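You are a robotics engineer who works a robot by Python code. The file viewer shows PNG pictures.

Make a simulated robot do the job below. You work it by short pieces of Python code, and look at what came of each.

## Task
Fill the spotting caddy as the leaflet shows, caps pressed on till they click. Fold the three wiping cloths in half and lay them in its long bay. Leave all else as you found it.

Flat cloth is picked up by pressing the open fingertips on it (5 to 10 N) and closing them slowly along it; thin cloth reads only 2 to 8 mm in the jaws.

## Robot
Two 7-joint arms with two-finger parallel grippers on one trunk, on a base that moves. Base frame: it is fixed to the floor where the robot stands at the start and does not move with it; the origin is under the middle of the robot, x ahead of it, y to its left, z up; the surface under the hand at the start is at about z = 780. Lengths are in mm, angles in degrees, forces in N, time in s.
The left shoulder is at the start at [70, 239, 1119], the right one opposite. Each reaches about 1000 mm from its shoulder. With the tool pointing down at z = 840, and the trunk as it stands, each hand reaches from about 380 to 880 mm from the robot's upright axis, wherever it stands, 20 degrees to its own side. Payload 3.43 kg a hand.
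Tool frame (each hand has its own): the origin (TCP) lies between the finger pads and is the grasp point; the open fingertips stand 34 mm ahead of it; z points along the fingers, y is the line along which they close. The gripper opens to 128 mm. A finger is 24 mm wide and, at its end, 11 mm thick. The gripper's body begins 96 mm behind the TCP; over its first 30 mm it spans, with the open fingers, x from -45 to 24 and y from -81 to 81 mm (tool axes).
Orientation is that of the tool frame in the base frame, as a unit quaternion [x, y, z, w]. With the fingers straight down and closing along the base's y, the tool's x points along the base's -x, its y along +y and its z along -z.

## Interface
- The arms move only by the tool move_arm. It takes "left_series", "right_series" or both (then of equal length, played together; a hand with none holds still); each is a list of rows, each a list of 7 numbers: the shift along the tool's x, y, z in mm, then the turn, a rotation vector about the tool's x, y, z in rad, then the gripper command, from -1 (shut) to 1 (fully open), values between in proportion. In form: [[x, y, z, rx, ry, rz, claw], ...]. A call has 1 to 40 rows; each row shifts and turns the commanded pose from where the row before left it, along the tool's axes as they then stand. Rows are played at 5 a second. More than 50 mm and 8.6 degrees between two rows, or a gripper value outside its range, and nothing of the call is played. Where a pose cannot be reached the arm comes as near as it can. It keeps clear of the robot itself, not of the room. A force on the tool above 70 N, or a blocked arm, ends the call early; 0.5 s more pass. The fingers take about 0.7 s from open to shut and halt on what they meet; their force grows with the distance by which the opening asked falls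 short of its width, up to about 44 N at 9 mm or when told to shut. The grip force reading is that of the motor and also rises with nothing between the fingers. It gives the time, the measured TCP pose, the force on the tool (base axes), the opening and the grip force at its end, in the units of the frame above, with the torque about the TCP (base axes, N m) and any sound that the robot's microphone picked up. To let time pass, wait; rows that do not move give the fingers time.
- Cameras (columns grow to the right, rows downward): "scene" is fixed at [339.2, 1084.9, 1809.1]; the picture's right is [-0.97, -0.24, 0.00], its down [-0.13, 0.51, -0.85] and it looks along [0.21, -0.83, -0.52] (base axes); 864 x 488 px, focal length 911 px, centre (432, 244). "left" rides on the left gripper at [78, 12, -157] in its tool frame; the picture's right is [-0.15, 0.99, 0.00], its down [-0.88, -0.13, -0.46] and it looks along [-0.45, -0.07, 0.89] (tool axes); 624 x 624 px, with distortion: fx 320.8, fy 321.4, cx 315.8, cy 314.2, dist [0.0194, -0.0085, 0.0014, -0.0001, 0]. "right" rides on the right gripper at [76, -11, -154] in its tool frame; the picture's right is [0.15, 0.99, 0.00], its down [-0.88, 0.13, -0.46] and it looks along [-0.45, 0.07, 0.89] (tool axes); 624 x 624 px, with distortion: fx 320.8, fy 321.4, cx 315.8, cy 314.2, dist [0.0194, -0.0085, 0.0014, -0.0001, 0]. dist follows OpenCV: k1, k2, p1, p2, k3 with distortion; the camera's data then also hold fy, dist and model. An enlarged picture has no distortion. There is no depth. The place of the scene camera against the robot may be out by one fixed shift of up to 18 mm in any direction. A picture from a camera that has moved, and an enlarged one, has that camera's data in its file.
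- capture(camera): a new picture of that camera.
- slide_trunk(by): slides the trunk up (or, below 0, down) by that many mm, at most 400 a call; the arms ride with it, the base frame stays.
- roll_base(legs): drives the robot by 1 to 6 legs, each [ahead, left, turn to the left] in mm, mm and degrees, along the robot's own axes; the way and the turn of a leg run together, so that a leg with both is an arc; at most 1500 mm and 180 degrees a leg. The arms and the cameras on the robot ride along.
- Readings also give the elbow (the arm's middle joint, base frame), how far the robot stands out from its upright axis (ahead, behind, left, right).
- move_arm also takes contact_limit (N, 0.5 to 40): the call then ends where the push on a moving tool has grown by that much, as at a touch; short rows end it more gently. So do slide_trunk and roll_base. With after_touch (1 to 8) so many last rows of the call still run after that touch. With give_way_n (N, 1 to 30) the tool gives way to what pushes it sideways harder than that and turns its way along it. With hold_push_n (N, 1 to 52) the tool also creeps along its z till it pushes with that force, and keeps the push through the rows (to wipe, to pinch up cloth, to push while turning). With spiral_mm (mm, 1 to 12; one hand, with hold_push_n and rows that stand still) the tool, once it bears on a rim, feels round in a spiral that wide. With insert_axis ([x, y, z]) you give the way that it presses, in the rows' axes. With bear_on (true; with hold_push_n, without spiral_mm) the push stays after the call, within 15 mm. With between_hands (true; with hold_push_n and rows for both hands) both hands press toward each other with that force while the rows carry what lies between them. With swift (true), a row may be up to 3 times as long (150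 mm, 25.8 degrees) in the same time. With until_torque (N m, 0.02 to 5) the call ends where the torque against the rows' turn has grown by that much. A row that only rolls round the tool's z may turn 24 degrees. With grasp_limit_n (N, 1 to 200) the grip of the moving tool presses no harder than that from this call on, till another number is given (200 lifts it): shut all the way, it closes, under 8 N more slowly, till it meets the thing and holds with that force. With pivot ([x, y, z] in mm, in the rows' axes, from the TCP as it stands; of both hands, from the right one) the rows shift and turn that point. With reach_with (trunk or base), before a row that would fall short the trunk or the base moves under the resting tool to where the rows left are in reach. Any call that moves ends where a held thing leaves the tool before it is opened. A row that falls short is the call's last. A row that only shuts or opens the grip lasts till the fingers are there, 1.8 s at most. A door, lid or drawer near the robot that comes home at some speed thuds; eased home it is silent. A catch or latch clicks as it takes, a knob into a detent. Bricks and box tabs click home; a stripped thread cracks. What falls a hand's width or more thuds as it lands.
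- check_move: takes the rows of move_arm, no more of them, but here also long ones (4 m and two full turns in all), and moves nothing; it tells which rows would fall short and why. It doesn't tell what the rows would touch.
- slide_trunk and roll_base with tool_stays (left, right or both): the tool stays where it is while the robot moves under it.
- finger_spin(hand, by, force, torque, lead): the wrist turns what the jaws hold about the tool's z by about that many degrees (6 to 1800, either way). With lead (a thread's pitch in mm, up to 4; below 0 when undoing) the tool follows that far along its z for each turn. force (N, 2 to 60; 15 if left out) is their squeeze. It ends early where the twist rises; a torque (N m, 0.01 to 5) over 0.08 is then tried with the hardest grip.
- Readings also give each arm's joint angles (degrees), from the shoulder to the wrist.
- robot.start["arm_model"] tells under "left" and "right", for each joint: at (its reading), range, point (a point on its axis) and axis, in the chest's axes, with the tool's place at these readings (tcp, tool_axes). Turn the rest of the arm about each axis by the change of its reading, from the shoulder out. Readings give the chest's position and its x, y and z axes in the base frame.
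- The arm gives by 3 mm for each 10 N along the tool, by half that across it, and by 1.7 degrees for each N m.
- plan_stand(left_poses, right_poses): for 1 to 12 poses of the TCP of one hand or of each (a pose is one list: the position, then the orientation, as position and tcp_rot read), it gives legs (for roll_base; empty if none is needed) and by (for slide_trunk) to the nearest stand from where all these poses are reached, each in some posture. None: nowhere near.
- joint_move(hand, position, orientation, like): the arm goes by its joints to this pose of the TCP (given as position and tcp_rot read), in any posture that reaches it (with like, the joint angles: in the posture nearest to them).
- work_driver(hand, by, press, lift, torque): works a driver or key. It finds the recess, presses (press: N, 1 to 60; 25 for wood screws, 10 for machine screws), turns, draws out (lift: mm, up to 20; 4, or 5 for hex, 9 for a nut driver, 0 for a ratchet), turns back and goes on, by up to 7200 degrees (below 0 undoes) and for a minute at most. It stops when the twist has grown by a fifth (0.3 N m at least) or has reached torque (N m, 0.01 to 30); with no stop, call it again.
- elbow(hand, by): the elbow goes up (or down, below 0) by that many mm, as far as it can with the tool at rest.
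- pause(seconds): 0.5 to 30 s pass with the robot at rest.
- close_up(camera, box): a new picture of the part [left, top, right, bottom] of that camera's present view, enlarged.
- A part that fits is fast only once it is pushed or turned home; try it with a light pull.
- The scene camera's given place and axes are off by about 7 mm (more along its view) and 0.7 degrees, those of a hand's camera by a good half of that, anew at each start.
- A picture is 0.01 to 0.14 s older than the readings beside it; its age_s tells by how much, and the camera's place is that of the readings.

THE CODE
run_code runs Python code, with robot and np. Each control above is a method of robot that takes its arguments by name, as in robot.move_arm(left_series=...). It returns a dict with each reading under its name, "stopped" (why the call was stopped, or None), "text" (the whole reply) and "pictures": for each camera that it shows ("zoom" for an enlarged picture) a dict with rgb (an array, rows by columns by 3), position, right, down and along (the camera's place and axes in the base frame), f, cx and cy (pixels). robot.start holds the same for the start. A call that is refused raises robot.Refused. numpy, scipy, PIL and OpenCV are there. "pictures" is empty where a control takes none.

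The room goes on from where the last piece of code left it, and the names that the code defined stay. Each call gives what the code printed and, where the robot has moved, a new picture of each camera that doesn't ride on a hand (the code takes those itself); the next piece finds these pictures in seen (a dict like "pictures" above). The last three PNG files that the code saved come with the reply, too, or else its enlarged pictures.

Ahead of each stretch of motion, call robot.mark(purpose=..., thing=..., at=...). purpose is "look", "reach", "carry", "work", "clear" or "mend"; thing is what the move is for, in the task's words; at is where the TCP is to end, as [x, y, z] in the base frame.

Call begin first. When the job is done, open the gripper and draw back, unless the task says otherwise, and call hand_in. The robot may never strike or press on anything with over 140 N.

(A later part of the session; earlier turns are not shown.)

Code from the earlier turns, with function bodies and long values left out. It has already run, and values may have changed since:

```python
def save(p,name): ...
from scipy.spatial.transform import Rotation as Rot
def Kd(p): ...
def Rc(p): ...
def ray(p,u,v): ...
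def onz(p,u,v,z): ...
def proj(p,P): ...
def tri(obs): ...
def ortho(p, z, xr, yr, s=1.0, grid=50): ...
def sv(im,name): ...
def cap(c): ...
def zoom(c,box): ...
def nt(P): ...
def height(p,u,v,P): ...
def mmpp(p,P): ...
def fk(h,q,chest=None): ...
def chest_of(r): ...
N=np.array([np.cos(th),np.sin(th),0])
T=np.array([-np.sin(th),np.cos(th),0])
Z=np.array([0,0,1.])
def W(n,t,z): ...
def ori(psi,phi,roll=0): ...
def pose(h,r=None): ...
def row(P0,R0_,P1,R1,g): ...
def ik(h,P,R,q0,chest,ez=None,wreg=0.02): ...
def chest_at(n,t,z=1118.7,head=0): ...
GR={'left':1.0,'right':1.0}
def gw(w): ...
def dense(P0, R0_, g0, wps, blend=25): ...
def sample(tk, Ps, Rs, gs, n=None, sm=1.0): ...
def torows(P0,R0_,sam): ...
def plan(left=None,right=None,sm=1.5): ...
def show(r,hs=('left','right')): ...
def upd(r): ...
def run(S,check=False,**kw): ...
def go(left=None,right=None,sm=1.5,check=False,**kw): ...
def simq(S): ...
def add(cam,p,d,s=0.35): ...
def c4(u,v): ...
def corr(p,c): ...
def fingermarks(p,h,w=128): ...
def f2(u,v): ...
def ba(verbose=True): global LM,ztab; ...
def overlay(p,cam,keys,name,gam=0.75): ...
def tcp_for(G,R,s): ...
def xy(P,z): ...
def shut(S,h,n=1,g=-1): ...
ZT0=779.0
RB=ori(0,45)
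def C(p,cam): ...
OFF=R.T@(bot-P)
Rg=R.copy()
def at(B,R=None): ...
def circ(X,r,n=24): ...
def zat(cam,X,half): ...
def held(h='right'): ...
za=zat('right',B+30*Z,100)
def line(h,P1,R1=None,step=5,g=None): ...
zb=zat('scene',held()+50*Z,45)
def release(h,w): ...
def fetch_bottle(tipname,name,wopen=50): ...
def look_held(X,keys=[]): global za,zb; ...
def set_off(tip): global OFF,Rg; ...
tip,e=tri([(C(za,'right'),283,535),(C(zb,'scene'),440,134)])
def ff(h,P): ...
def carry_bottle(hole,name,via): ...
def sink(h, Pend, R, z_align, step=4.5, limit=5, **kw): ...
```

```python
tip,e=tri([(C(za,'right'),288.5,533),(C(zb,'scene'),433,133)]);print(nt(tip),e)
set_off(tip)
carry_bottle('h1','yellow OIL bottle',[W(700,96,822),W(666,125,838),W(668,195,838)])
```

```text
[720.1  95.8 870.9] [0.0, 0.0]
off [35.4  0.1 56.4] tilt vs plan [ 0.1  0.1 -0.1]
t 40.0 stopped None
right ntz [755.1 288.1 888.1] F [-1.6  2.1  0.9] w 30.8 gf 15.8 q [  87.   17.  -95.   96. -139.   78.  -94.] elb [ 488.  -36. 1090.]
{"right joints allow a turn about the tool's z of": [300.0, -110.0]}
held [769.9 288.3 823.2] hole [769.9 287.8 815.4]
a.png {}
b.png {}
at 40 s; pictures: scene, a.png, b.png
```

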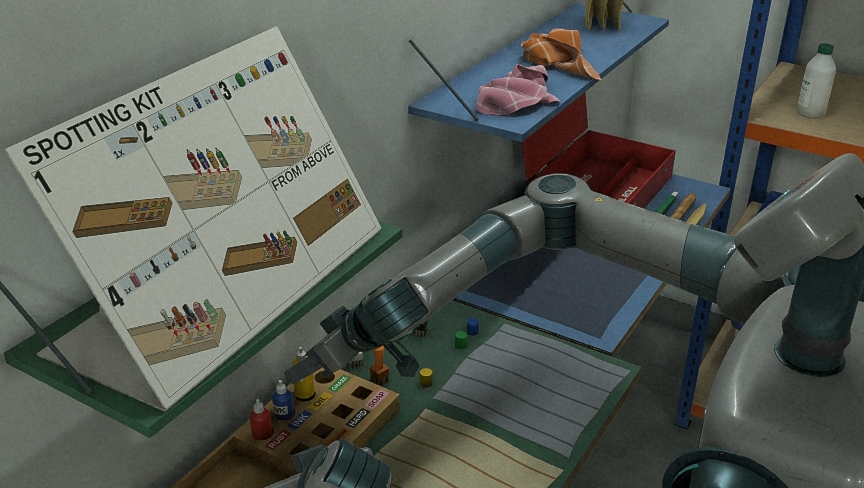

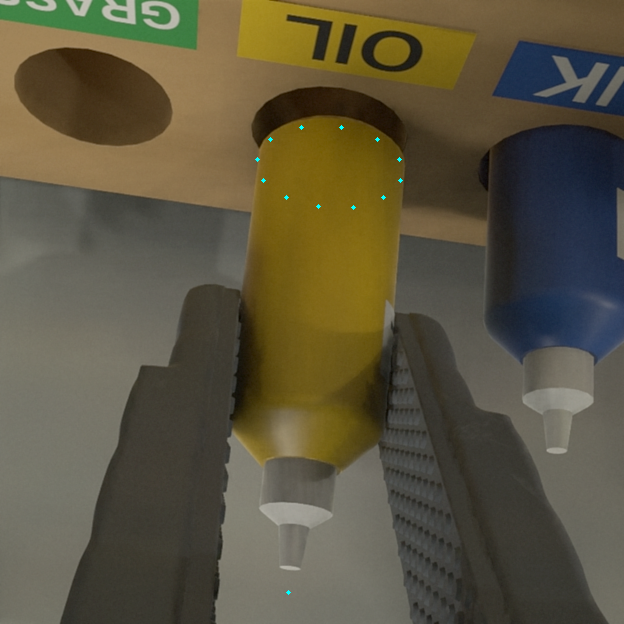

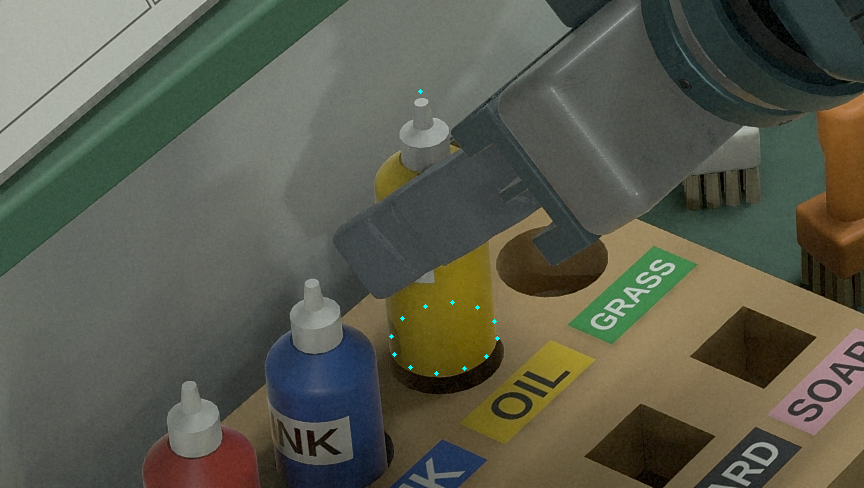

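```python
r=sink('right',at(xy(LM['h1'],784)+W(0,0,0)),Rg,3)
print(nt(held()))
def fetch_bottle(tipname,name,wopen=50):
    P0,R0_=pose('right')
    robot.mark(purpose='clear',thing='bottle',at=list(P0-50*R0_[:,2]))
    release('right',40)
    G=xy(LM[tipname],ZT0+52); P=tcp_for(G,RB,20)
    robot.mark(purpose='reach',thing=name,at=list(P))
    n0,t0,z0=nt(P0); n1,t1,z1=nt(P)
    wp=[(P0-55*R0_[:,2],RB,gw(40),25),(W(690,170,918),RB,gw(wopen),42),(P-80*RB[:,2],RB,gw(wopen),42),(P,RB,gw(wopen),22)]
    return run(shut(plan(right=wp,sm=2),'right'),grasp_limit_n=28)
if held()[2]<796:
    r=fetch_bottle('tipG','green GRASS bottle',48)
    look_held(LM['tipG']-45*Z,['tipG'])
```

```text
t 42.4 stopped stopped in row 9 (right hand): the force on the tool changed by as much as was asked; the commanded pose now lies on the row's line, as far along as the tool got
right ntz [755.1 287.8 857.4] F [-1.4  1.7  2.2] w 30.8 gf 16.1 q [  85.   17.  -96.   95. -141.   77.  -93.] elb [ 487.  -35. 1072.]
{"right joints allow a turn about the tool's z of": [290.0, -110.0], 'stopped in row 9 (right hand)': "the force on the tool changed by as much as was asked; the commanded pose now lies on the row's line, as far along as the tool got"}
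[770.  288.  792.5]
t 42.9 stopped None
right ntz [754.4 287.9 857.1] F [-1.3  2.4  1.5] w 39.8 gf 0.0 q [  85.   17.  -96.   95. -141.   77.  -93.] elb [ 487.  -35. 1072.]
{'left_mean force': [2.43, 0.99, 1.78], 'right_mean force': [-0.58, 2.5, 1.9], "right joints allow a turn about the tool's z of": [290.0, -110.0]}
t 47.3 stopped None
right ntz [769.6  68.8 844. ] F [-1.4  2.1  1.8] w 30.6 gf 26.2 q [  83.   42.  -96.  102. -141.   62. -105.] elb [ 405. -204. 1071.]
{"right joints allow a turn about the tool's z of": [320.0, -100.0]}
a.png {'tipG': (293.2, 531.4)}
b.png {'tipG': (431.7, 134.9)}
at 47 s; pictures: scene, a.png, b.png
```

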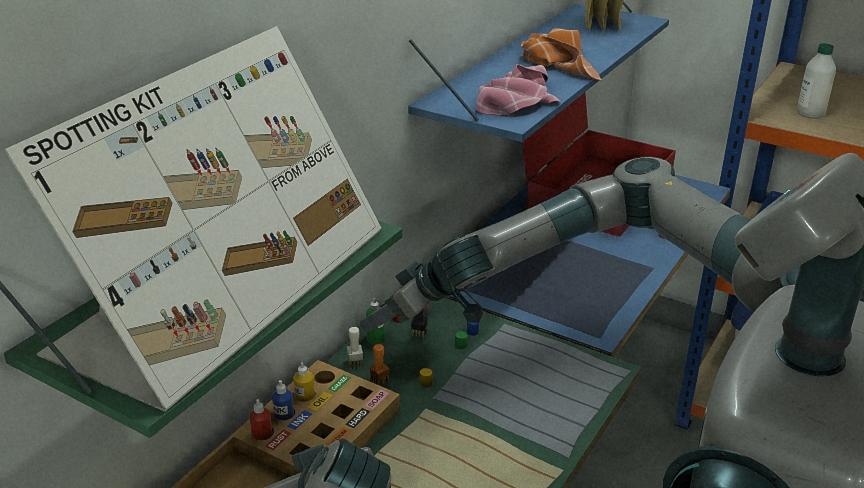

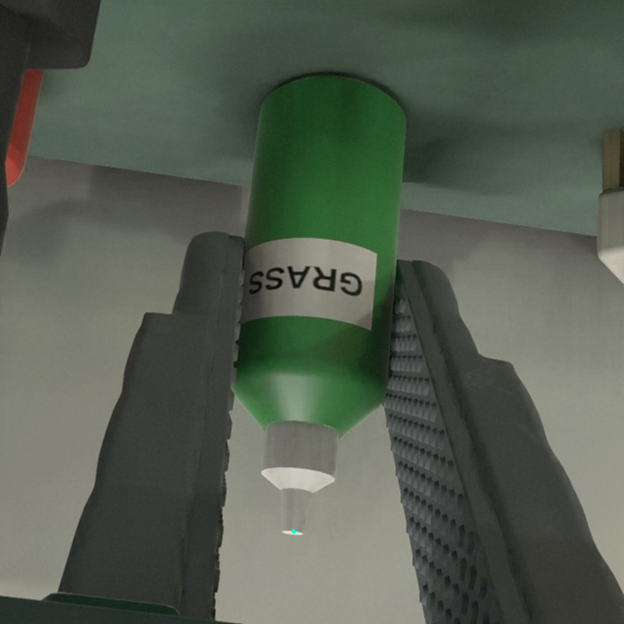

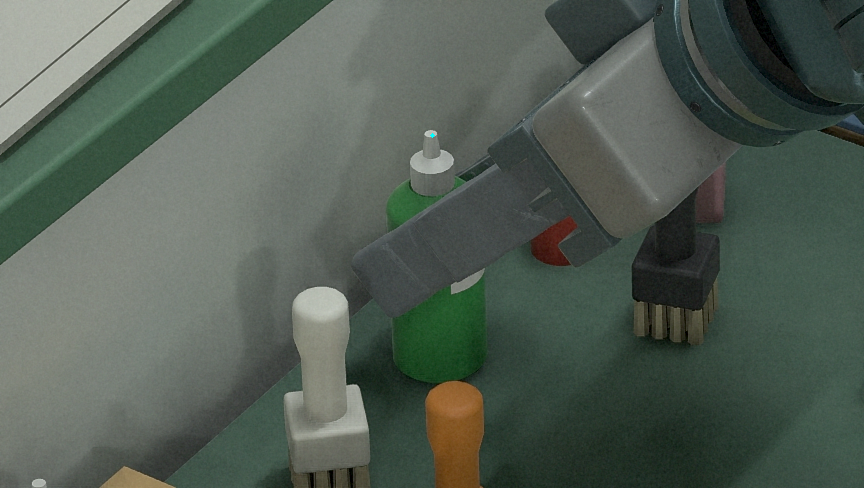

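```python
tip,e=tri([(C(za,'right'),293,532),(C(zb,'scene'),430.5,133)]);print(nt(tip),e)
set_off(tip)
carry_bottle('h0','green GRASS bottle',[W(755,72,810),W(685,92,838),W(662,150,840),W(680,215,838)])
```

```text
[784.2  69.  871. ] [0.2, 0.2]
off [35.7 -0.1 56.3] tilt vs plan [ 0.2 -0.1  0.1]
t 50.3 stopped None
right ntz [756.5 235.6 886.9] F [-1.6  2.1  0.7] w 30.6 gf 25.9 q [  87.   24.  -94.  100. -139.   76.  -96.] elb [ 474.  -84. 1088.]
{"right joints allow a turn about the tool's z of": [300.0, -110.0]}
held [771.2 235.7 821.9] hole [770.4 235.4 815.1]
a.png {}
b.png {}
at 50 s; pictures: scene, a.png, b.png
```

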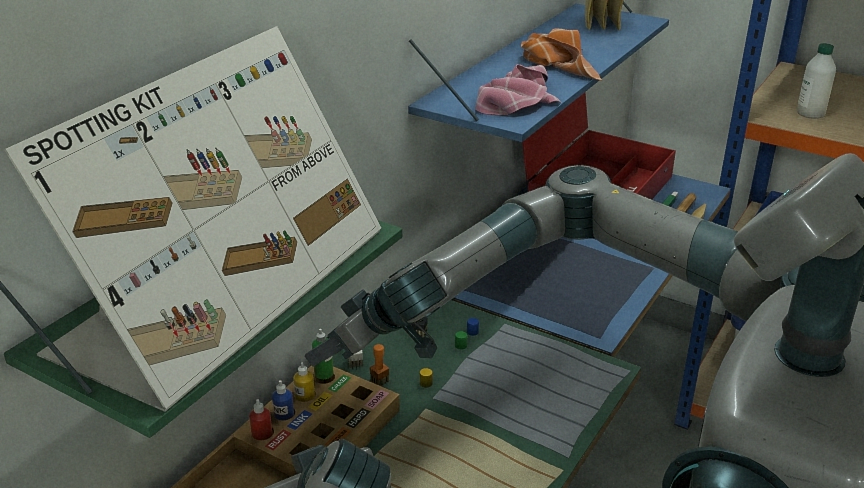

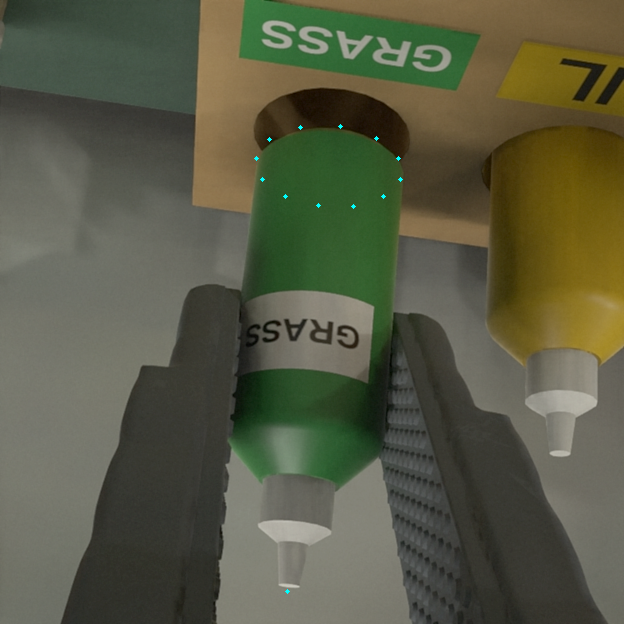

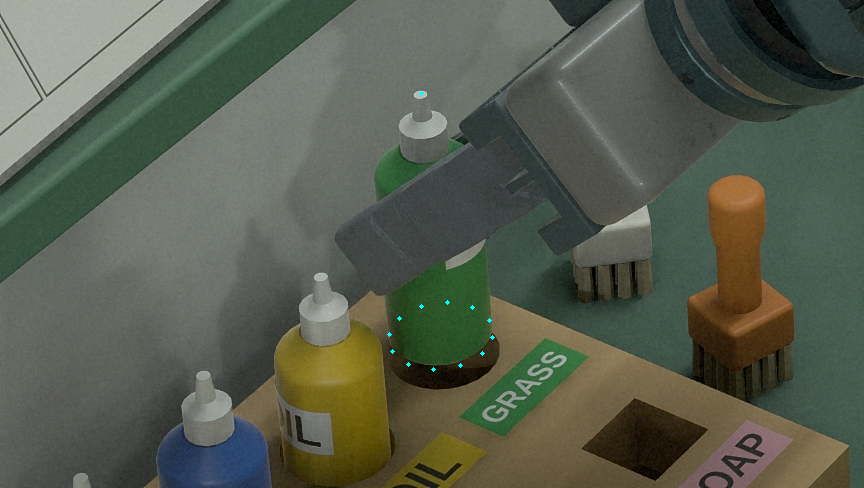

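```python
r=sink('right',at(xy(LM['h0'],782)+W(0,0.5,0)),Rg,3)
print(nt(held()))
RCp=ori(0,50)
def cap_tcp(X,R=RCp):
    f=xy(R[:,2],0);f/=np.linalg.norm(f); return xy(X,814)-15.3*f
if held()[2]<793:
    P0,R0_=pose('right')
    robot.mark(purpose='clear',thing='green GRASS bottle',at=list(P0-50*R0_[:,2]))
    release('right',40)
    P=cap_tcp(LM['capG'])
    robot.mark(purpose='reach',thing='green cap',at=list(P))
    r=go(right=[(P0-60*R0_[:,2],RB,gw(40),25),(W(630,150,900),RCp,gw(40),42),(P-50*RCp[:,2]+10*Z,RCp,gw(38),40)],sm=2)
    KEY=[k for k in LM if not k.startswith('fin') and not k.startswith('tip')]
    R3a=zat('right',xy(LM['capG'],800)+30*N,130);overlay(R3a,'right',KEY,'a.png')
    ZS9=zoom('scene',[225,335,369,416]);overlay(ZS9,'scene',KEY,'b.png')
    L3b=zat('left',W(770,330,850),60);overlay(L3b,'left',KEY,'c.png')
```

```text
t 52.8 stopped stopped in row 9 (right hand): the force on the tool changed by as much as was asked; the commanded pose now lies on the row's line, as far along as the tool got
right ntz [756.2 236.3 854.1] F [-1.6  2.7  1.6] w 30.6 gf 25.4 q [  84.   23.  -96.   99. -142.   75.  -95.] elb [ 473.  -81. 1069.]
{"right joints allow a turn about the tool's z of": [300.0, -110.0], 'stopped in row 9 (right hand)': "the force on the tool changed by as much as was asked; the commanded pose now lies on the row's line, as far along as the tool got"}
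[770.7 236.5 789.1]
t 53.6 stopped None
right ntz [755.7 236.  853.9] F [-1.1  2.6  1.2] w 40.7 gf 0.1 q [  84.   23.  -96.   99. -142.   75.  -95.] elb [ 473.  -81. 1069.]
{'left_mean force': [2.03, 0.82, 2.33], 'right_mean force': [-0.42, 2.72, 1.49], "right joints allow a turn about the tool's z of": [300.0, -110.0]}
t 56.5 stopped None
right ntz [590.2   0.6 854.7] F [-0.9  2.8  1.6] w 37.6 gf 0.1 q [  81.   64. -100.  136. -158.   71.  -93.] elb [ 284. -309. 1072.]
{"right joints allow a turn about the tool's z of": [330.0, -100.0]}
a.png {'capB': (177.6, 272.3), 'capG': (322.2, 290.4), 'capR': (271.2, 388.5), 'gs1': (75.4, 126.8), 'gs2': (257.2, 163.0), 'gs3': (423.8, 197.5), 'gs4': (590.3, 217.4)}
b.png {'ctBR': (557.0, 150.5), 'h0': (598.5, 253.7), 'h1': (481.5, 359.0), 'h2': (357.5, 469.9), 's0BL': (751.1, 359.1), 's0BR': (811.1, 303.2), 's0FL': (830.9, 394.7), 's1BL': (633.4, 469.8), 's1BR': (696.8, 411.0)}
c.png {'ctBR': (123.3, 329.7), 'h0': (97.3, 284.9), 'h1': (209.9, 244.2), 'h2': (335.0, 199.0), 'h3': (473.2, 148.8), 's1BL': (83.4, 179.4), 's1BR': (17.8, 207.0), 's1FL': (2.0, 153.1), 's2BL': (216.0, 125.0), 's2BR': (143.2, 155.4), 's2FL': (135.9, 93.9), 's2FR': (64.7, 125.2), 's3BL': (365.1, 63.6), 's3BR': (283.2, 97.5), 's3FL': (290.0, 25.8), 's3FR': (208.0, 61.6)}
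at 56 s; pictures: scene, a.png, b.png, c.png
```

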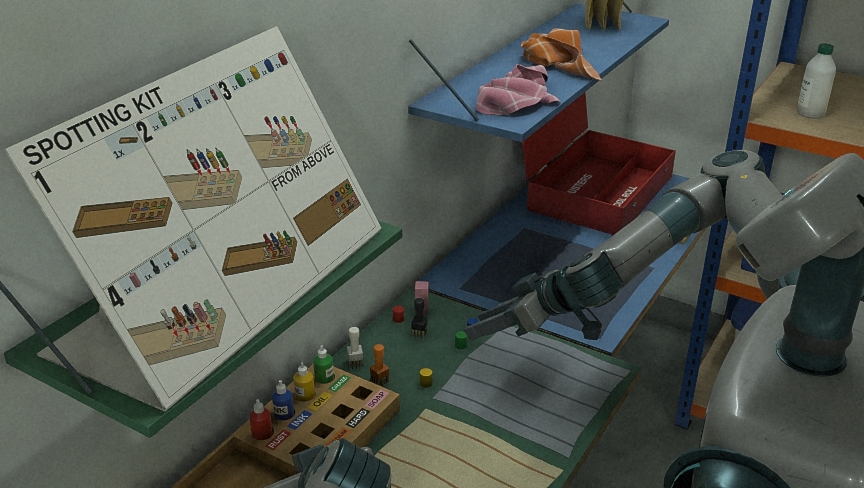

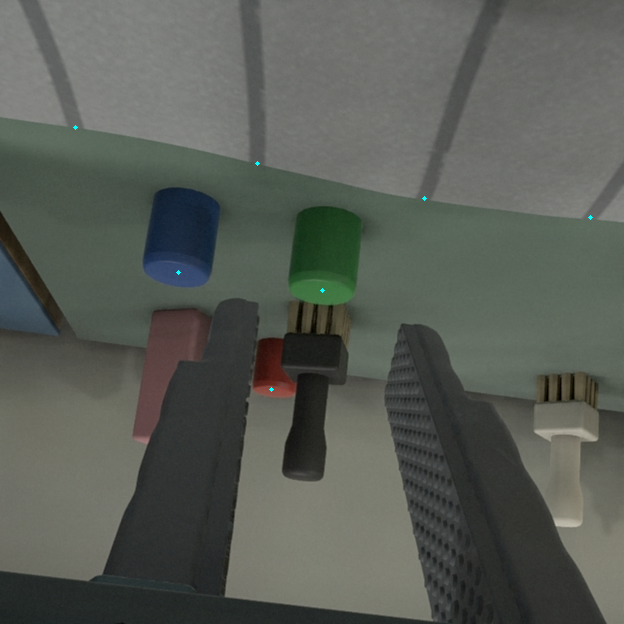

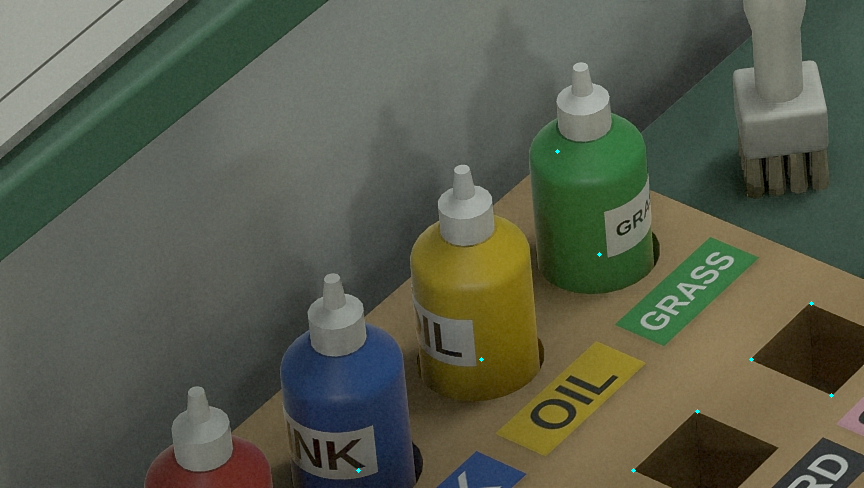

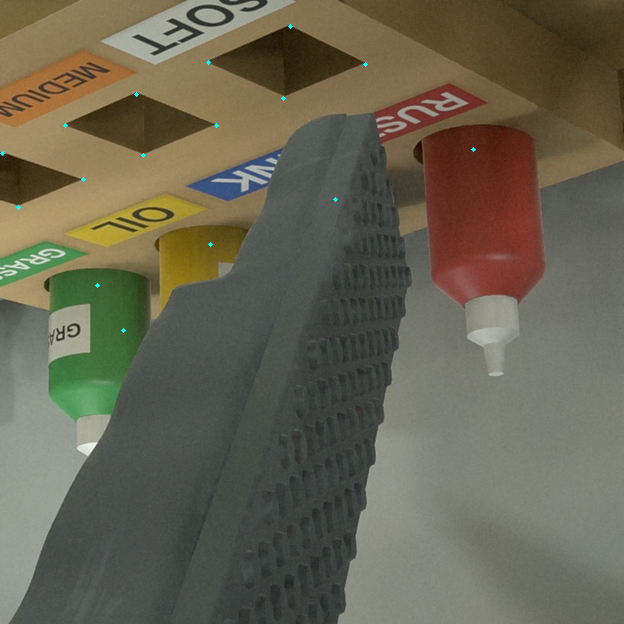

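```python
Sc=C(ZS9,'scene')
tR,e=tri([(Sc,196,390),(C(L3b,'left'),496,374)]);print(nt(tR),e)
NZ={k:onz(Sc,u,v,880.2) for k,(u,v) in {'R':(196,390),'B':(331.5,277),'Y':(461.5,168.5),'G':(580.5,66)}.items()}
for k in NZ: print(k,nt(NZ[k]))
P=cap_tcp(LM['capG'])
r=run(shut(plan(right=[(P-12*RCp[:,2]+3*Z,RCp,gw(38),22),(P,RCp,gw(38),12)]),'right'),grasp_limit_n=200)
look_held(LM['capG']-5*Z,['capG'])
```

```text
[770.7 392.8 882.2] [0.0, 0.0]
R [772.4 391.2 880.2]
B [771.9 339.3 880.2]
Y [771.4 286.8 880.2]
G [771.8 235.1 880.2]
t 59.1 stopped None
right ntz [628.4   1.8 814. ] F [-1.4  2.6  1.4] w 21.2 gf 43.7 q [  78.   60. -102.  127. -161.   66.  -92.] elb [ 306. -294. 1057.]
{"right joints allow a turn about the tool's z of": [330.0, -90.0]}
a.png {'capG': (310.6, 338.0)}
b.png {'capG': (435.3, 233.9)}
at 59 s; pictures: scene, a.png, b.png
```

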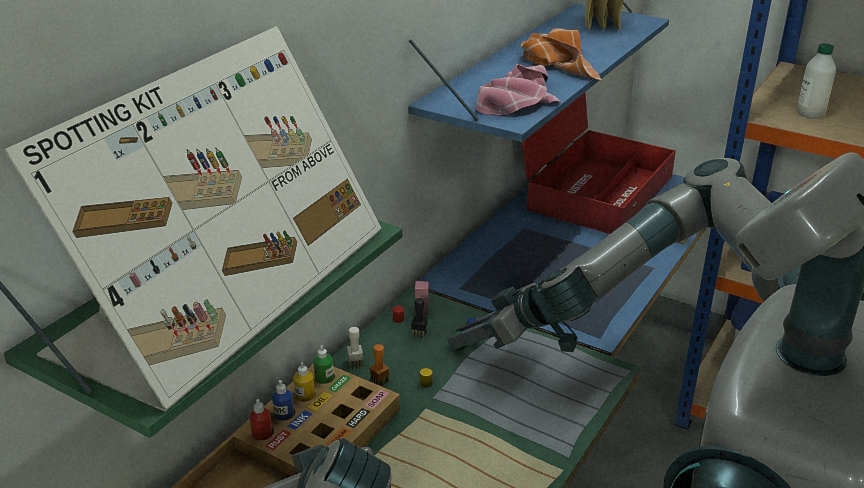

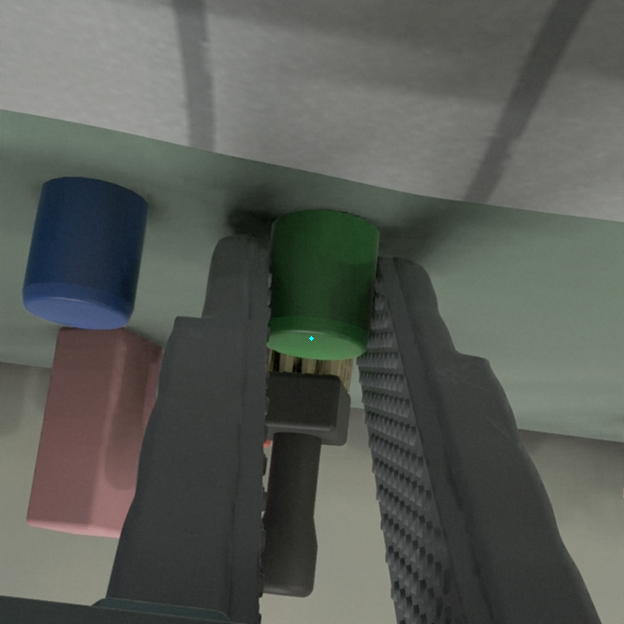

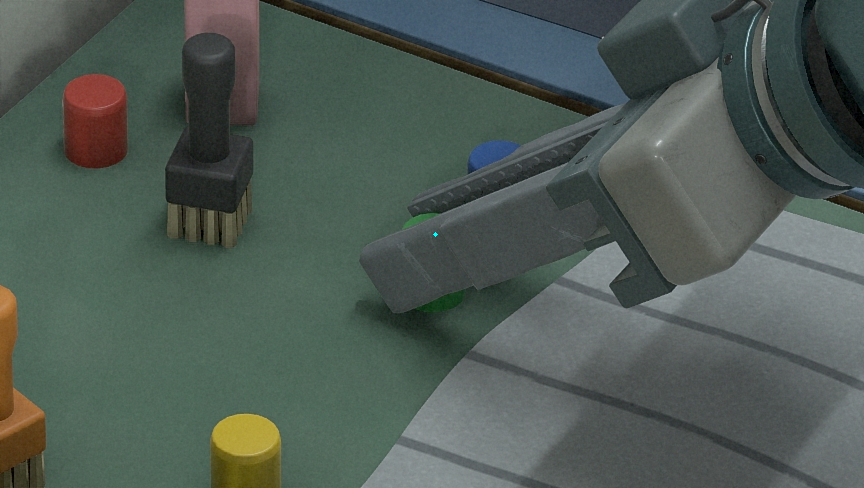

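```python
NZ={k:onz(Sc,u,v,882.0) for k,(u,v) in {'R':(196,390),'B':(331.5,277),'Y':(461.5,168.5),'G':(580.5,66)}.items()}
def set_cap(X):
    global OFF,Rg
    P,R=pose('right'); o=R.T@(xy(X,ZT0)-P); o[1]=0; OFF=o; Rg=R.copy(); print('off',OFF,'tilt',np.degrees(Rot.from_matrix(R@RCp.T).as_rotvec()).round(2))
def carry_cap(k,name,via,R=None):
    X=NZ[k]; R=Rg if R is None else R
    robot.mark(purpose='carry',thing=name,at=list(at(xy(X,858),R)))
    wp=[(at(v,R),R,-1,25 if i==0 else 40) for i,v in enumerate(via)]+[(at(xy(X,894)-30*N,R),R,-1,40),(at(xy(X,888),R),R,-1,18)]
    run(plan(right=wp,sm=2)); B=held(); print('held',nt(B),'nozzle',nt(X))
    look_cap(X)
def look_cap(X):
    global za,zb
    B=held();keys=circ(B,11,12)+[X,B+24*Z]
    za=zat('right',X,60);overlay(za,'right',keys,'a.png')
    zb=zat('scene',X,41);overlay(zb,'scene',keys,'b.png')
    print(proj(C(za,'right'),X),proj(C(zb,'scene'),X))
set_cap(LM['capG'])
carry_cap('G','green cap',[W(641,15,812),W(660,190,868)])
```

```text
off [17.   0.  34.1] tilt [ 0.1  0.1 -0. ]
t 62.9 stopped None
right ntz [755.3 237.  922.8] F [-1.2  3.   1.3] w 21.2 gf 44.3 q [  88.   24.  -93.  103. -143.   79.  -94.] elb [ 473.  -87. 1099.]
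{"right joints allow a turn about the tool's z of": [300.0, -120.0]}
held [770.4 237.  887.8] nozzle [770.3 236.9 882. ]
a.png {}
b.png {}
[[313.4 315.5]] [[433.5 248.9]]
at 63 s; pictures: scene, a.png, b.png
```

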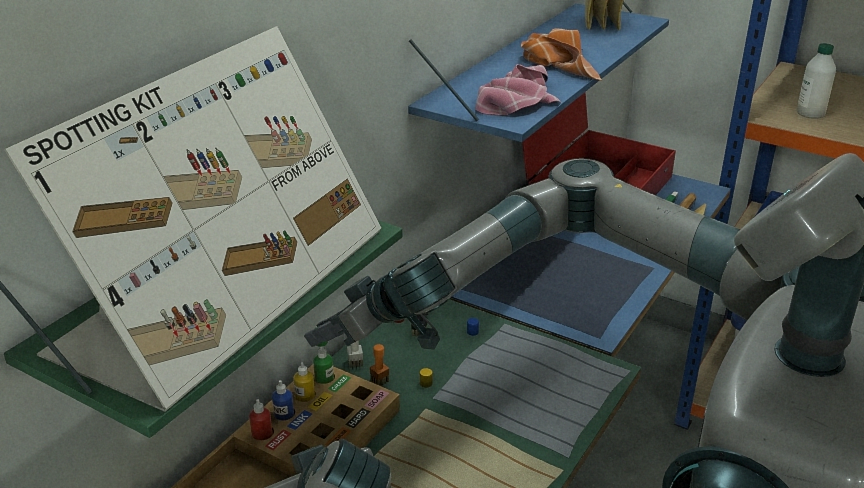

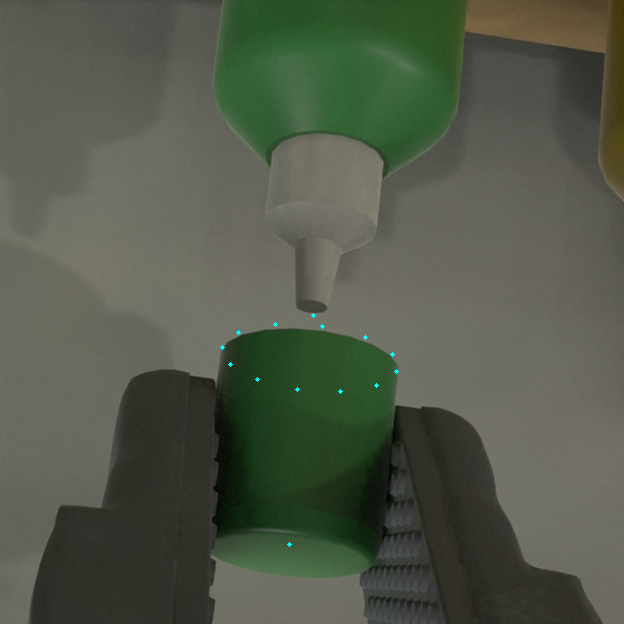

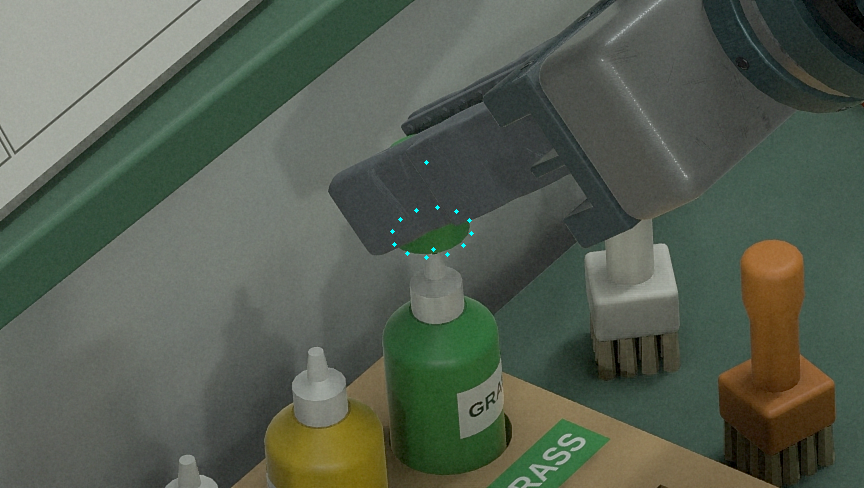

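```python
X=NZ['G']=onz(Sc,580.5,66,881.0); print(nt(X))
robot.mark(purpose='work',thing='green cap',at=list(at(xy(X,858))))
r=sink('right',at(xy(X,854)+W(-0.3,0,0)),Rg,4,step=3,limit=5)
print(nt(held()));print([l for l in r['text'].split('\n') if 'sound' in l.lower() or 'click' in l.lower()])
look_cap(X)
```

```text
[771.1 235.9 881. ]
t 65.8 stopped stopped in row 12 (right hand): the force on the tool changed by as much as was asked; the commanded pose now lies on the row's line, as far along as the tool got
right ntz [755.  236.3 896.8] F [-1.2  2.5  2.7] w 21.2 gf 44.0 q [  86.   24.  -94.  103. -145.   78.  -93.] elb [ 472.  -88. 1083.]
{"right joints allow a turn about the tool's z of": [290.0, -120.0], 'stopped in row 12 (right hand)': "the force on the tool changed by as much as was asked; the commanded pose now lies on the row's line, as far along as the tool got"}
[770.3 236.3 861.9]
[]
a.png {}
b.png {}
[[315.  314.9]] [[433.5 248.9]]
at 66 s; pictures: scene, a.png, b.png
```

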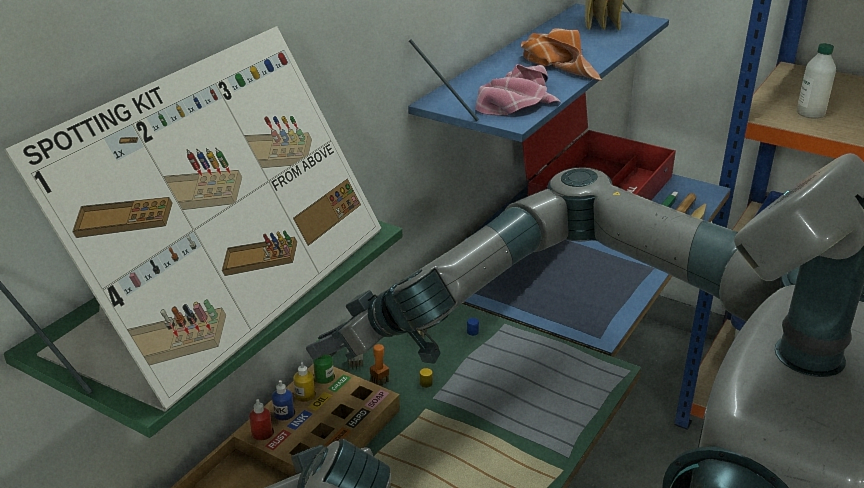

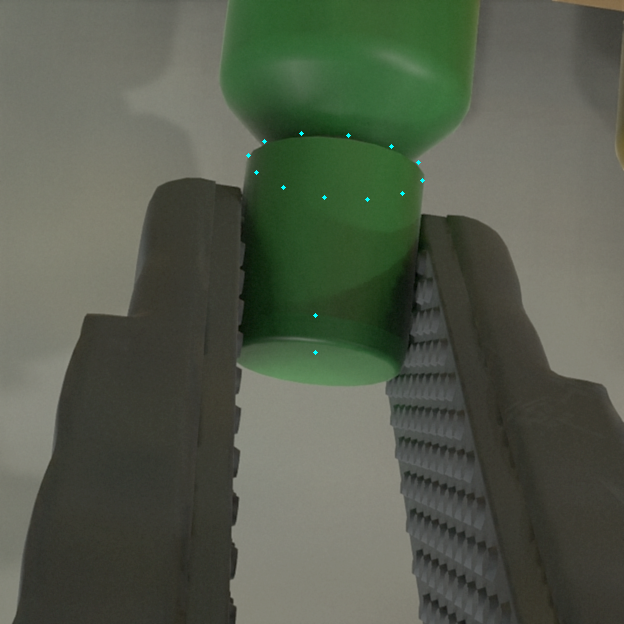

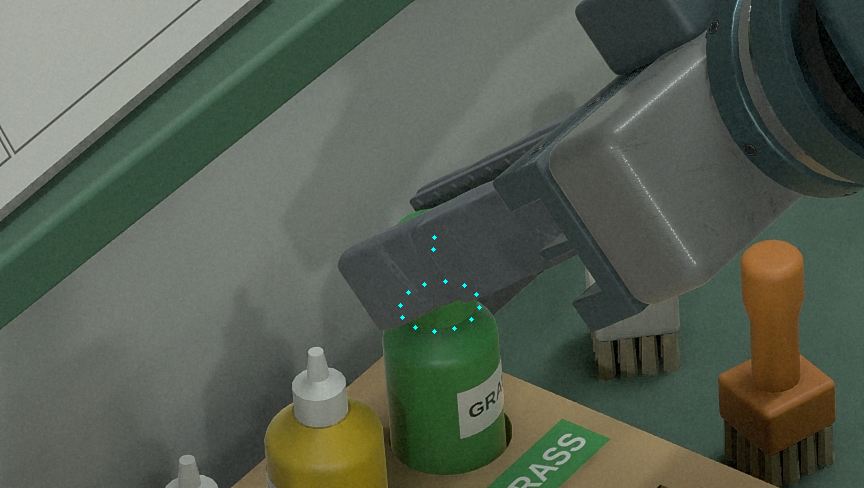

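```python
P,R=pose('right')
r=run(line('right',P+W(1.8,0,-6),R,step=1.1),contact_limit=24)
print(nt(held()));print(r['text'])
look_cap(X)
```

```text
t 67.2 stopped None
right ntz [755.  236.2 895.5] F [-2.9  2.6 11.5] w 21.2 gf 44.0 q [  86.   24.  -95.  103. -146.   78.  -93.] elb [ 472.  -88. 1081.]
{"right joints allow a turn about the tool's z of": [290.0, -120.0], 'heard': 'snap'}
[770.5 236.4 860.7]
time_s: 67.2
left_position: [698.0, 353.5, 949.4]
left_tcp_rot: [0.36, 0.85, -0.153, 0.354]
left_force: [2.1, 1.0, 2.1]
left_wrist_torque: [0.13, 0.39, -0.33]
left_grip_width: 40.1
left_grasp_force: 0.1
left_joint angles: [88.6, 69.7, -87.7, 138.0, -122.6, 57.9, -130.1]
left_elbow: [525.0, 808.0, 1111.0]
right_position: [791.1, -4.5, 895.5]
right_tcp_rot: [0.139, 0.894, -0.064, 0.422]
right_force: [-2.0, 3.4, 11.5]
right_wrist_torque: [-0.18, 0.15, -0.32]
right_grip_width: 21.2
right_grasp_force: 44.0
right_joint angles: [85.8, 24.2, -94.6, 102.7, -146.0, 77.6, -93.0]
right_elbow: [423.0, -227.0, 1081.0]
right joints allow a turn about the tool's z of: [290.0, -120.0]
trunk travel left (down, up): [-594.0, 346.0]
robot x, y, heading: [92.2, 284.6, -18.0]
stands out: [790.0, 300.0, 700.0, 450.0]
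chest position: [95.8, 286.7, 1113.4]
chest axes: [[0.9509, -0.3094, -0.0024], [0.3094, 0.9509, -0.0012], [0.0027, 0.0004, 1.0]]
heard: snap
a.png {}
b.png {}
[[314.1 314.1]] [[433.5 248.9]]
at 67 s; pictures: scene, a.png, b.png
```

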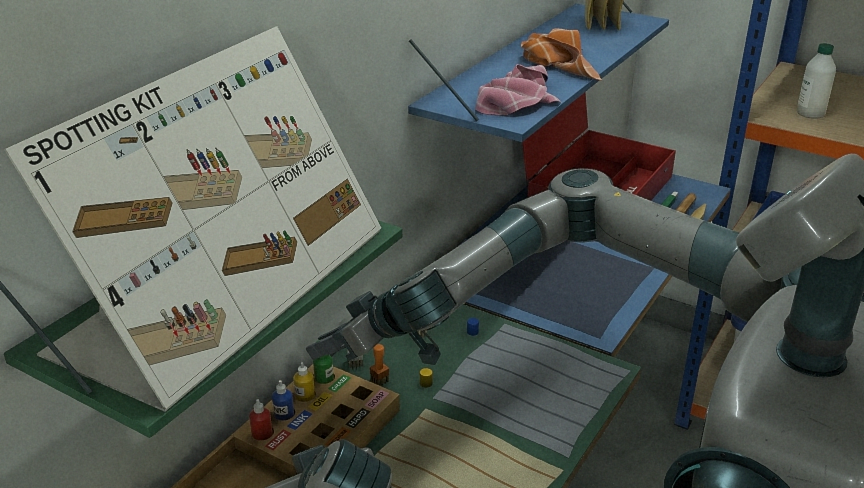

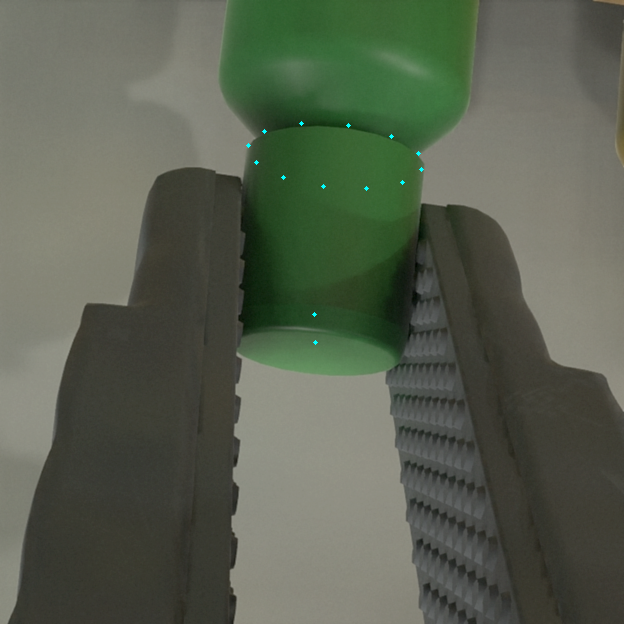

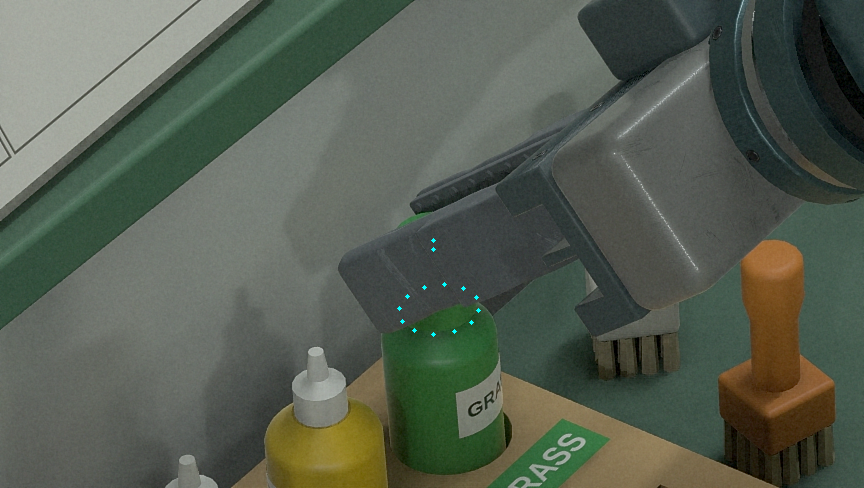

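```python
def nudge(h,d,n=3,g=None,**kw):
    P,R=pose(h); return run({h:[(P+np.array(d)*k/n,R,GR[h] if g is None else g) for k in range(1,n+1)]},**kw)
def pullcheck(X):
    box=None
    p=cap('scene');u,v=proj(C(p,'scene'),X-25*Z)[0];box=[u-72,v-41,u+72,v+41]
    a=zoom('scene',box);z0=held()[2]
    nudge('right',W(-1.8,0,9.5),3)
    b=zoom('scene',box);print('rose',held()[2]-z0)
    sv(np.hstack([np.asarray(a['rgb'])[:,280:600],np.asarray(b['rgb'])[:,280:600]]).astype(np.uint8),'c.png')
    return held()[2]-z0
dz=pullcheck(X)
```

```text
t 68.3 stopped None
right ntz [754.9 235.8 899.8] F [-1.   2.8  0.8] w 21.2 gf 44.2 q [  86.   24.  -94.  103. -145.   78.  -94.] elb [ 472.  -88. 1086.]
{"right joints allow a turn about the tool's z of": [290.0, -120.0]}
rose 4.137379453430299
at 68 s; pictures: scene, c.png
```

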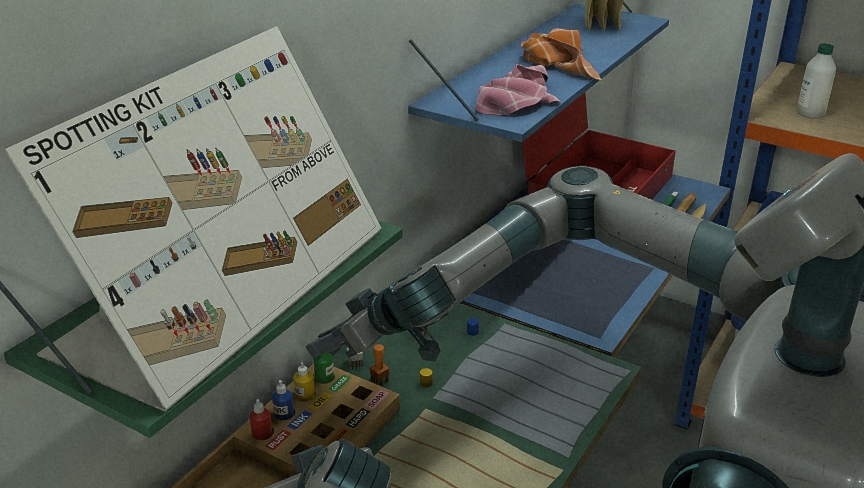

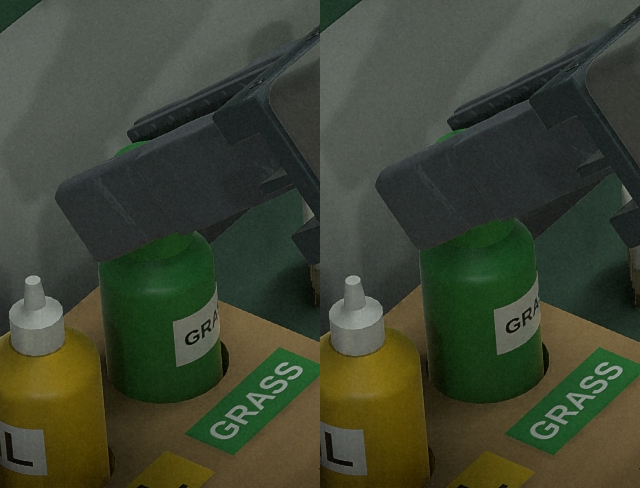

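```python
def setdown_release(dz,w=36):
    P,R=pose('right'); P1=P-(dz-0.2)*Z
    return run({'right':[((P+P1)/2,R,-1),(P1,R,-1),(P1,R,-1),(P1,R,gw(w))]})
def fetch_cap(k,name,via):
    P0,R0_=pose('right'); P=cap_tcp(LM[k])
    robot.mark(purpose='reach',thing=name,at=list(P))
    go(right=[(P0-45*R0_[:,2],RCp,gw(36),25)]+[(v,RCp,gw(38),42) for v in via]+[(P-32*RCp[:,2]+8*Z,RCp,gw(38),40)],sm=2)
    return run(shut(plan(right=[(P,RCp,gw(38),16)]),'right'))
robot.mark(purpose='clear',thing='green cap',at=list(pose('right')[0]-dz*Z))
setdown_release(dz)
r=fetch_cap('capY','yellow cap',[W(630,170,895)])
look_held(LM['capY']-5*Z,['capY'])
```

```text
t 69.5 stopped None
right ntz [755.3 235.6 896. ] F [-0.7  2.6  1.5] w 36.2 gf 0.0 q [  86.   24.  -94.  103. -145.   78.  -93.] elb [ 472.  -88. 1084.]
{'left_mean force': [2.32, 0.98, 2.01], 'right_mean force': [0.03, 2.65, 1.58], "right joints allow a turn about the tool's z of": [290.0, -120.0]}
t 72.3 stopped None
right ntz [601.  123.6 842.4] F [-1.1  2.8  1.7] w 39.2 gf 0.1 q [  80.   43. -100.  134. -158.   87.  -83.] elb [ 396. -211. 1048.]
{"right joints allow a turn about the tool's z of": [280.0, -130.0]}
t 73.9 stopped None
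right ntz [625.9 123.5 813.7] F [-1.1  2.8  1.8] w 21.1 gf 44.0 q [  78.   42. -101.  128. -160.   82.  -84.] elb [ 397. -206. 1034.]
{"right joints allow a turn about the tool's z of": [270.0, -120.0]}
a.png {'capY': (311.9, 336.6)}
b.png {'capY': (436.2, 234.6)}
at 74 s; pictures: scene, a.png, b.png
```

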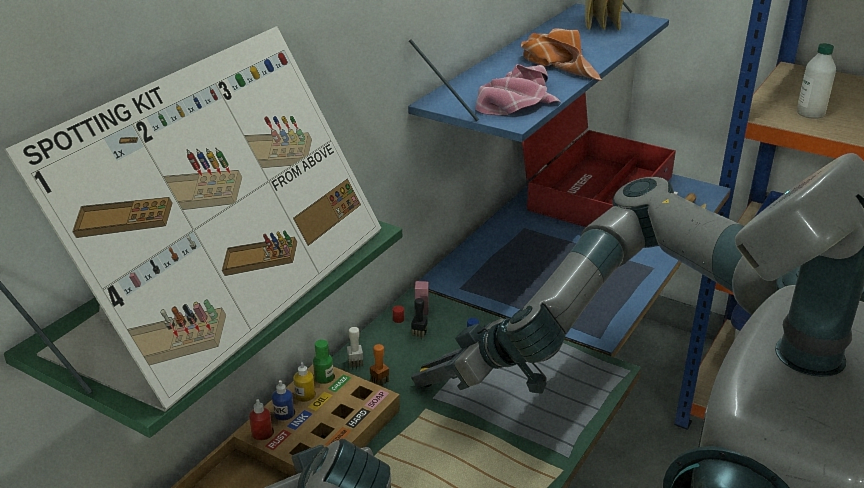

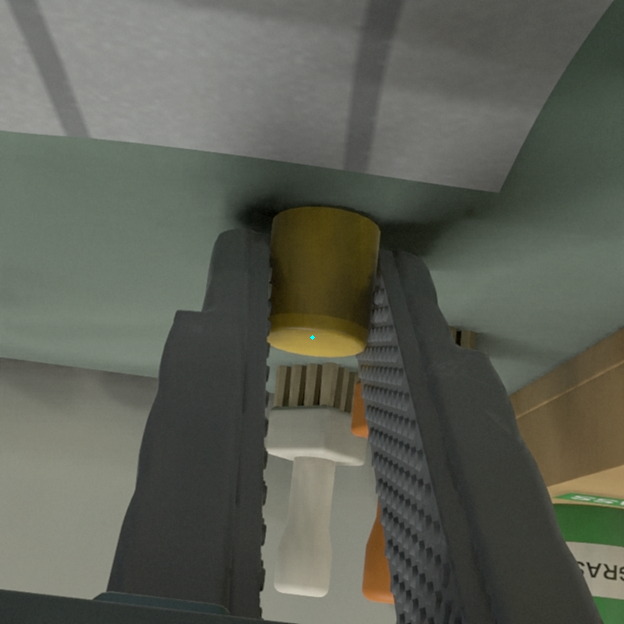

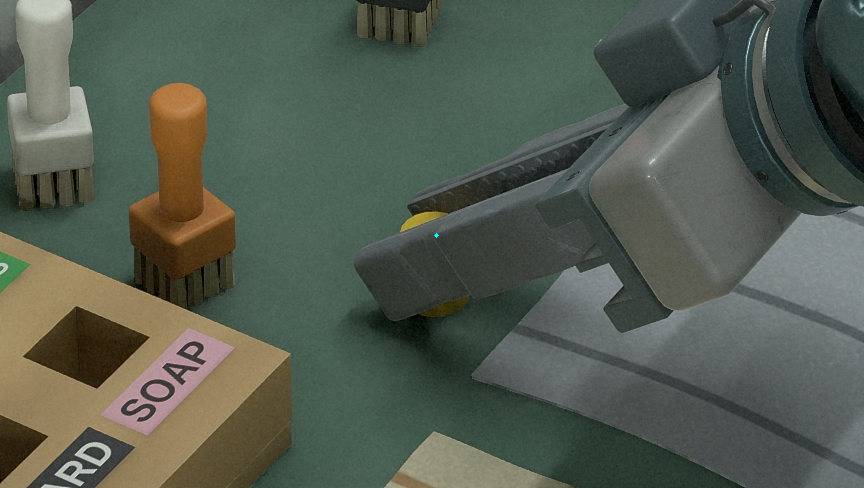

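```python
NZ={k:onz(Sc,u,v,881.2) for k,(u,v) in {'R':(196,390),'B':(331.5,277),'Y':(461.5,168.5),'G':(580.5,66)}.items()}
set_cap(LM['capY'])
carry_cap('Y','yellow cap',[W(641,130,825),W(672,230,872)])
```

```text
off [17.1  0.  33.6] tilt [-0.   0.1  0.1]
t 76.6 stopped None
right ntz [755.9 287.5 923.4] F [-1.1  2.9  1.3] w 21.1 gf 44.7 q [  88.   18.  -92.   99. -143.   81.  -93.] elb [ 487.  -42. 1095.]
{"right joints allow a turn about the tool's z of": [290.0, -120.0]}
held [770.7 287.6 888.8] nozzle [770.5 287.8 881.2]
a.png {}
b.png {}
[[316.5 314.3]] [[434.4 249.5]]
at 77 s; pictures: scene, a.png, b.png
```

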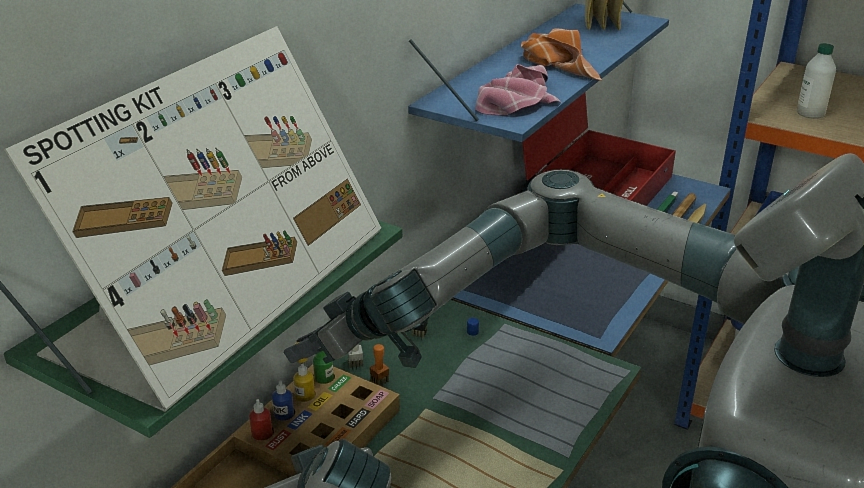

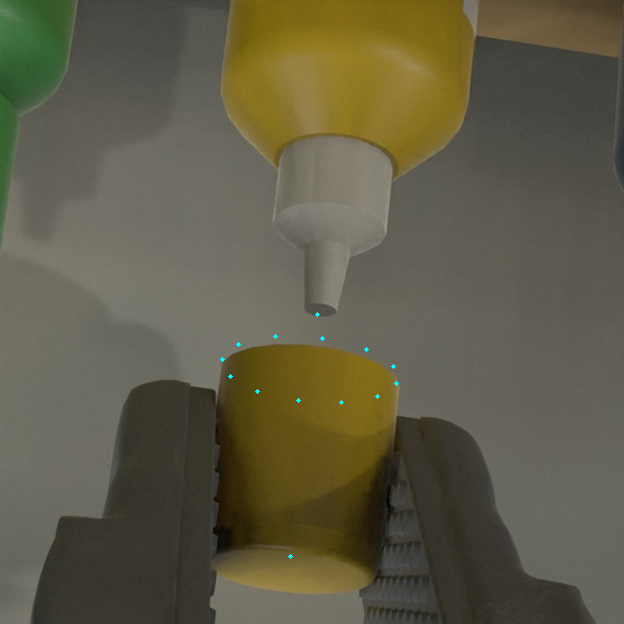

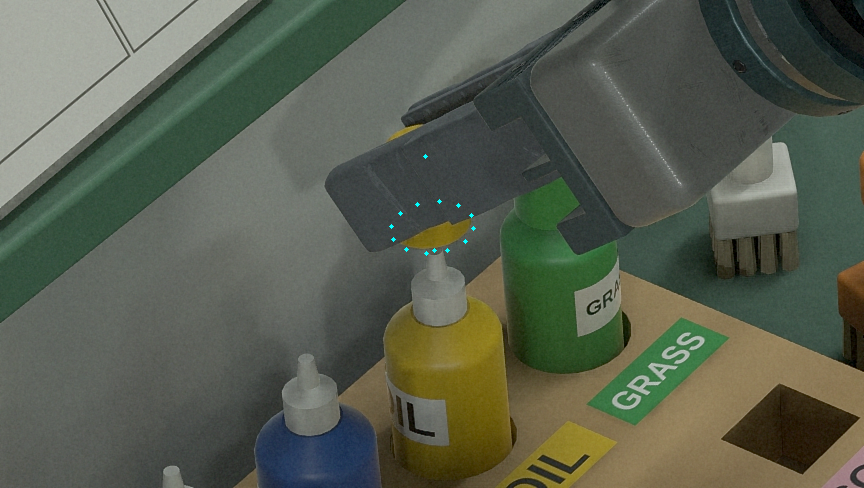

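```python
def press_cap(X,name,R=None):
    R=Rg if R is None else R
    robot.mark(purpose='work',thing=name,at=list(at(xy(X,861),R)))
    P0,_=pose('right'); P1=at(xy(X,862),R); n=6
    S=[(np.array([*(P0[:2]+(P1[:2]-P0[:2])*min(1,k/2)),P0[2]+(P1[2]-P0[2])*k/n]),R,-1) for k in range(1,n+1)]
    f=xy(R[:,2],0);f/=np.linalg.norm(f)
    S+=[(P1+(1.8*f-6.5*Z)*k/5,R,-1) for k in range(1,6)]
    r=run({'right':S},contact_limit=22); print(nt(held()),r.get('heard')); return r
X=NZ['Y']+W(0,0.4,0)
r=press_cap(X,'yellow cap')
if r.get('heard'): dz=pullcheck(X)
else: look_cap(X)
```

```text
t 79.2 stopped None
right ntz [756.1 288.3 895.1] F [-3.2  2.1 10.6] w 21.1 gf 43.5 q [  86.   17.  -94.   98. -145.   80.  -92.] elb [ 487.  -38. 1079.]
{"right joints allow a turn about the tool's z of": [290.0, -120.0], 'heard': 'snap'}
[770.8 288.3 860.4] snap
t 81.0 stopped None
right ntz [755.6 287.4 899.7] F [-0.9  2.6  0.7] w 21.1 gf 44.4 q [  86.   18.  -94.   99. -144.   80.  -93.] elb [ 486.  -40. 1083.]
{"right joints allow a turn about the tool's z of": [290.0, -120.0]}
rose 4.535557933951168
at 81 s; pictures: scene, c.png
```

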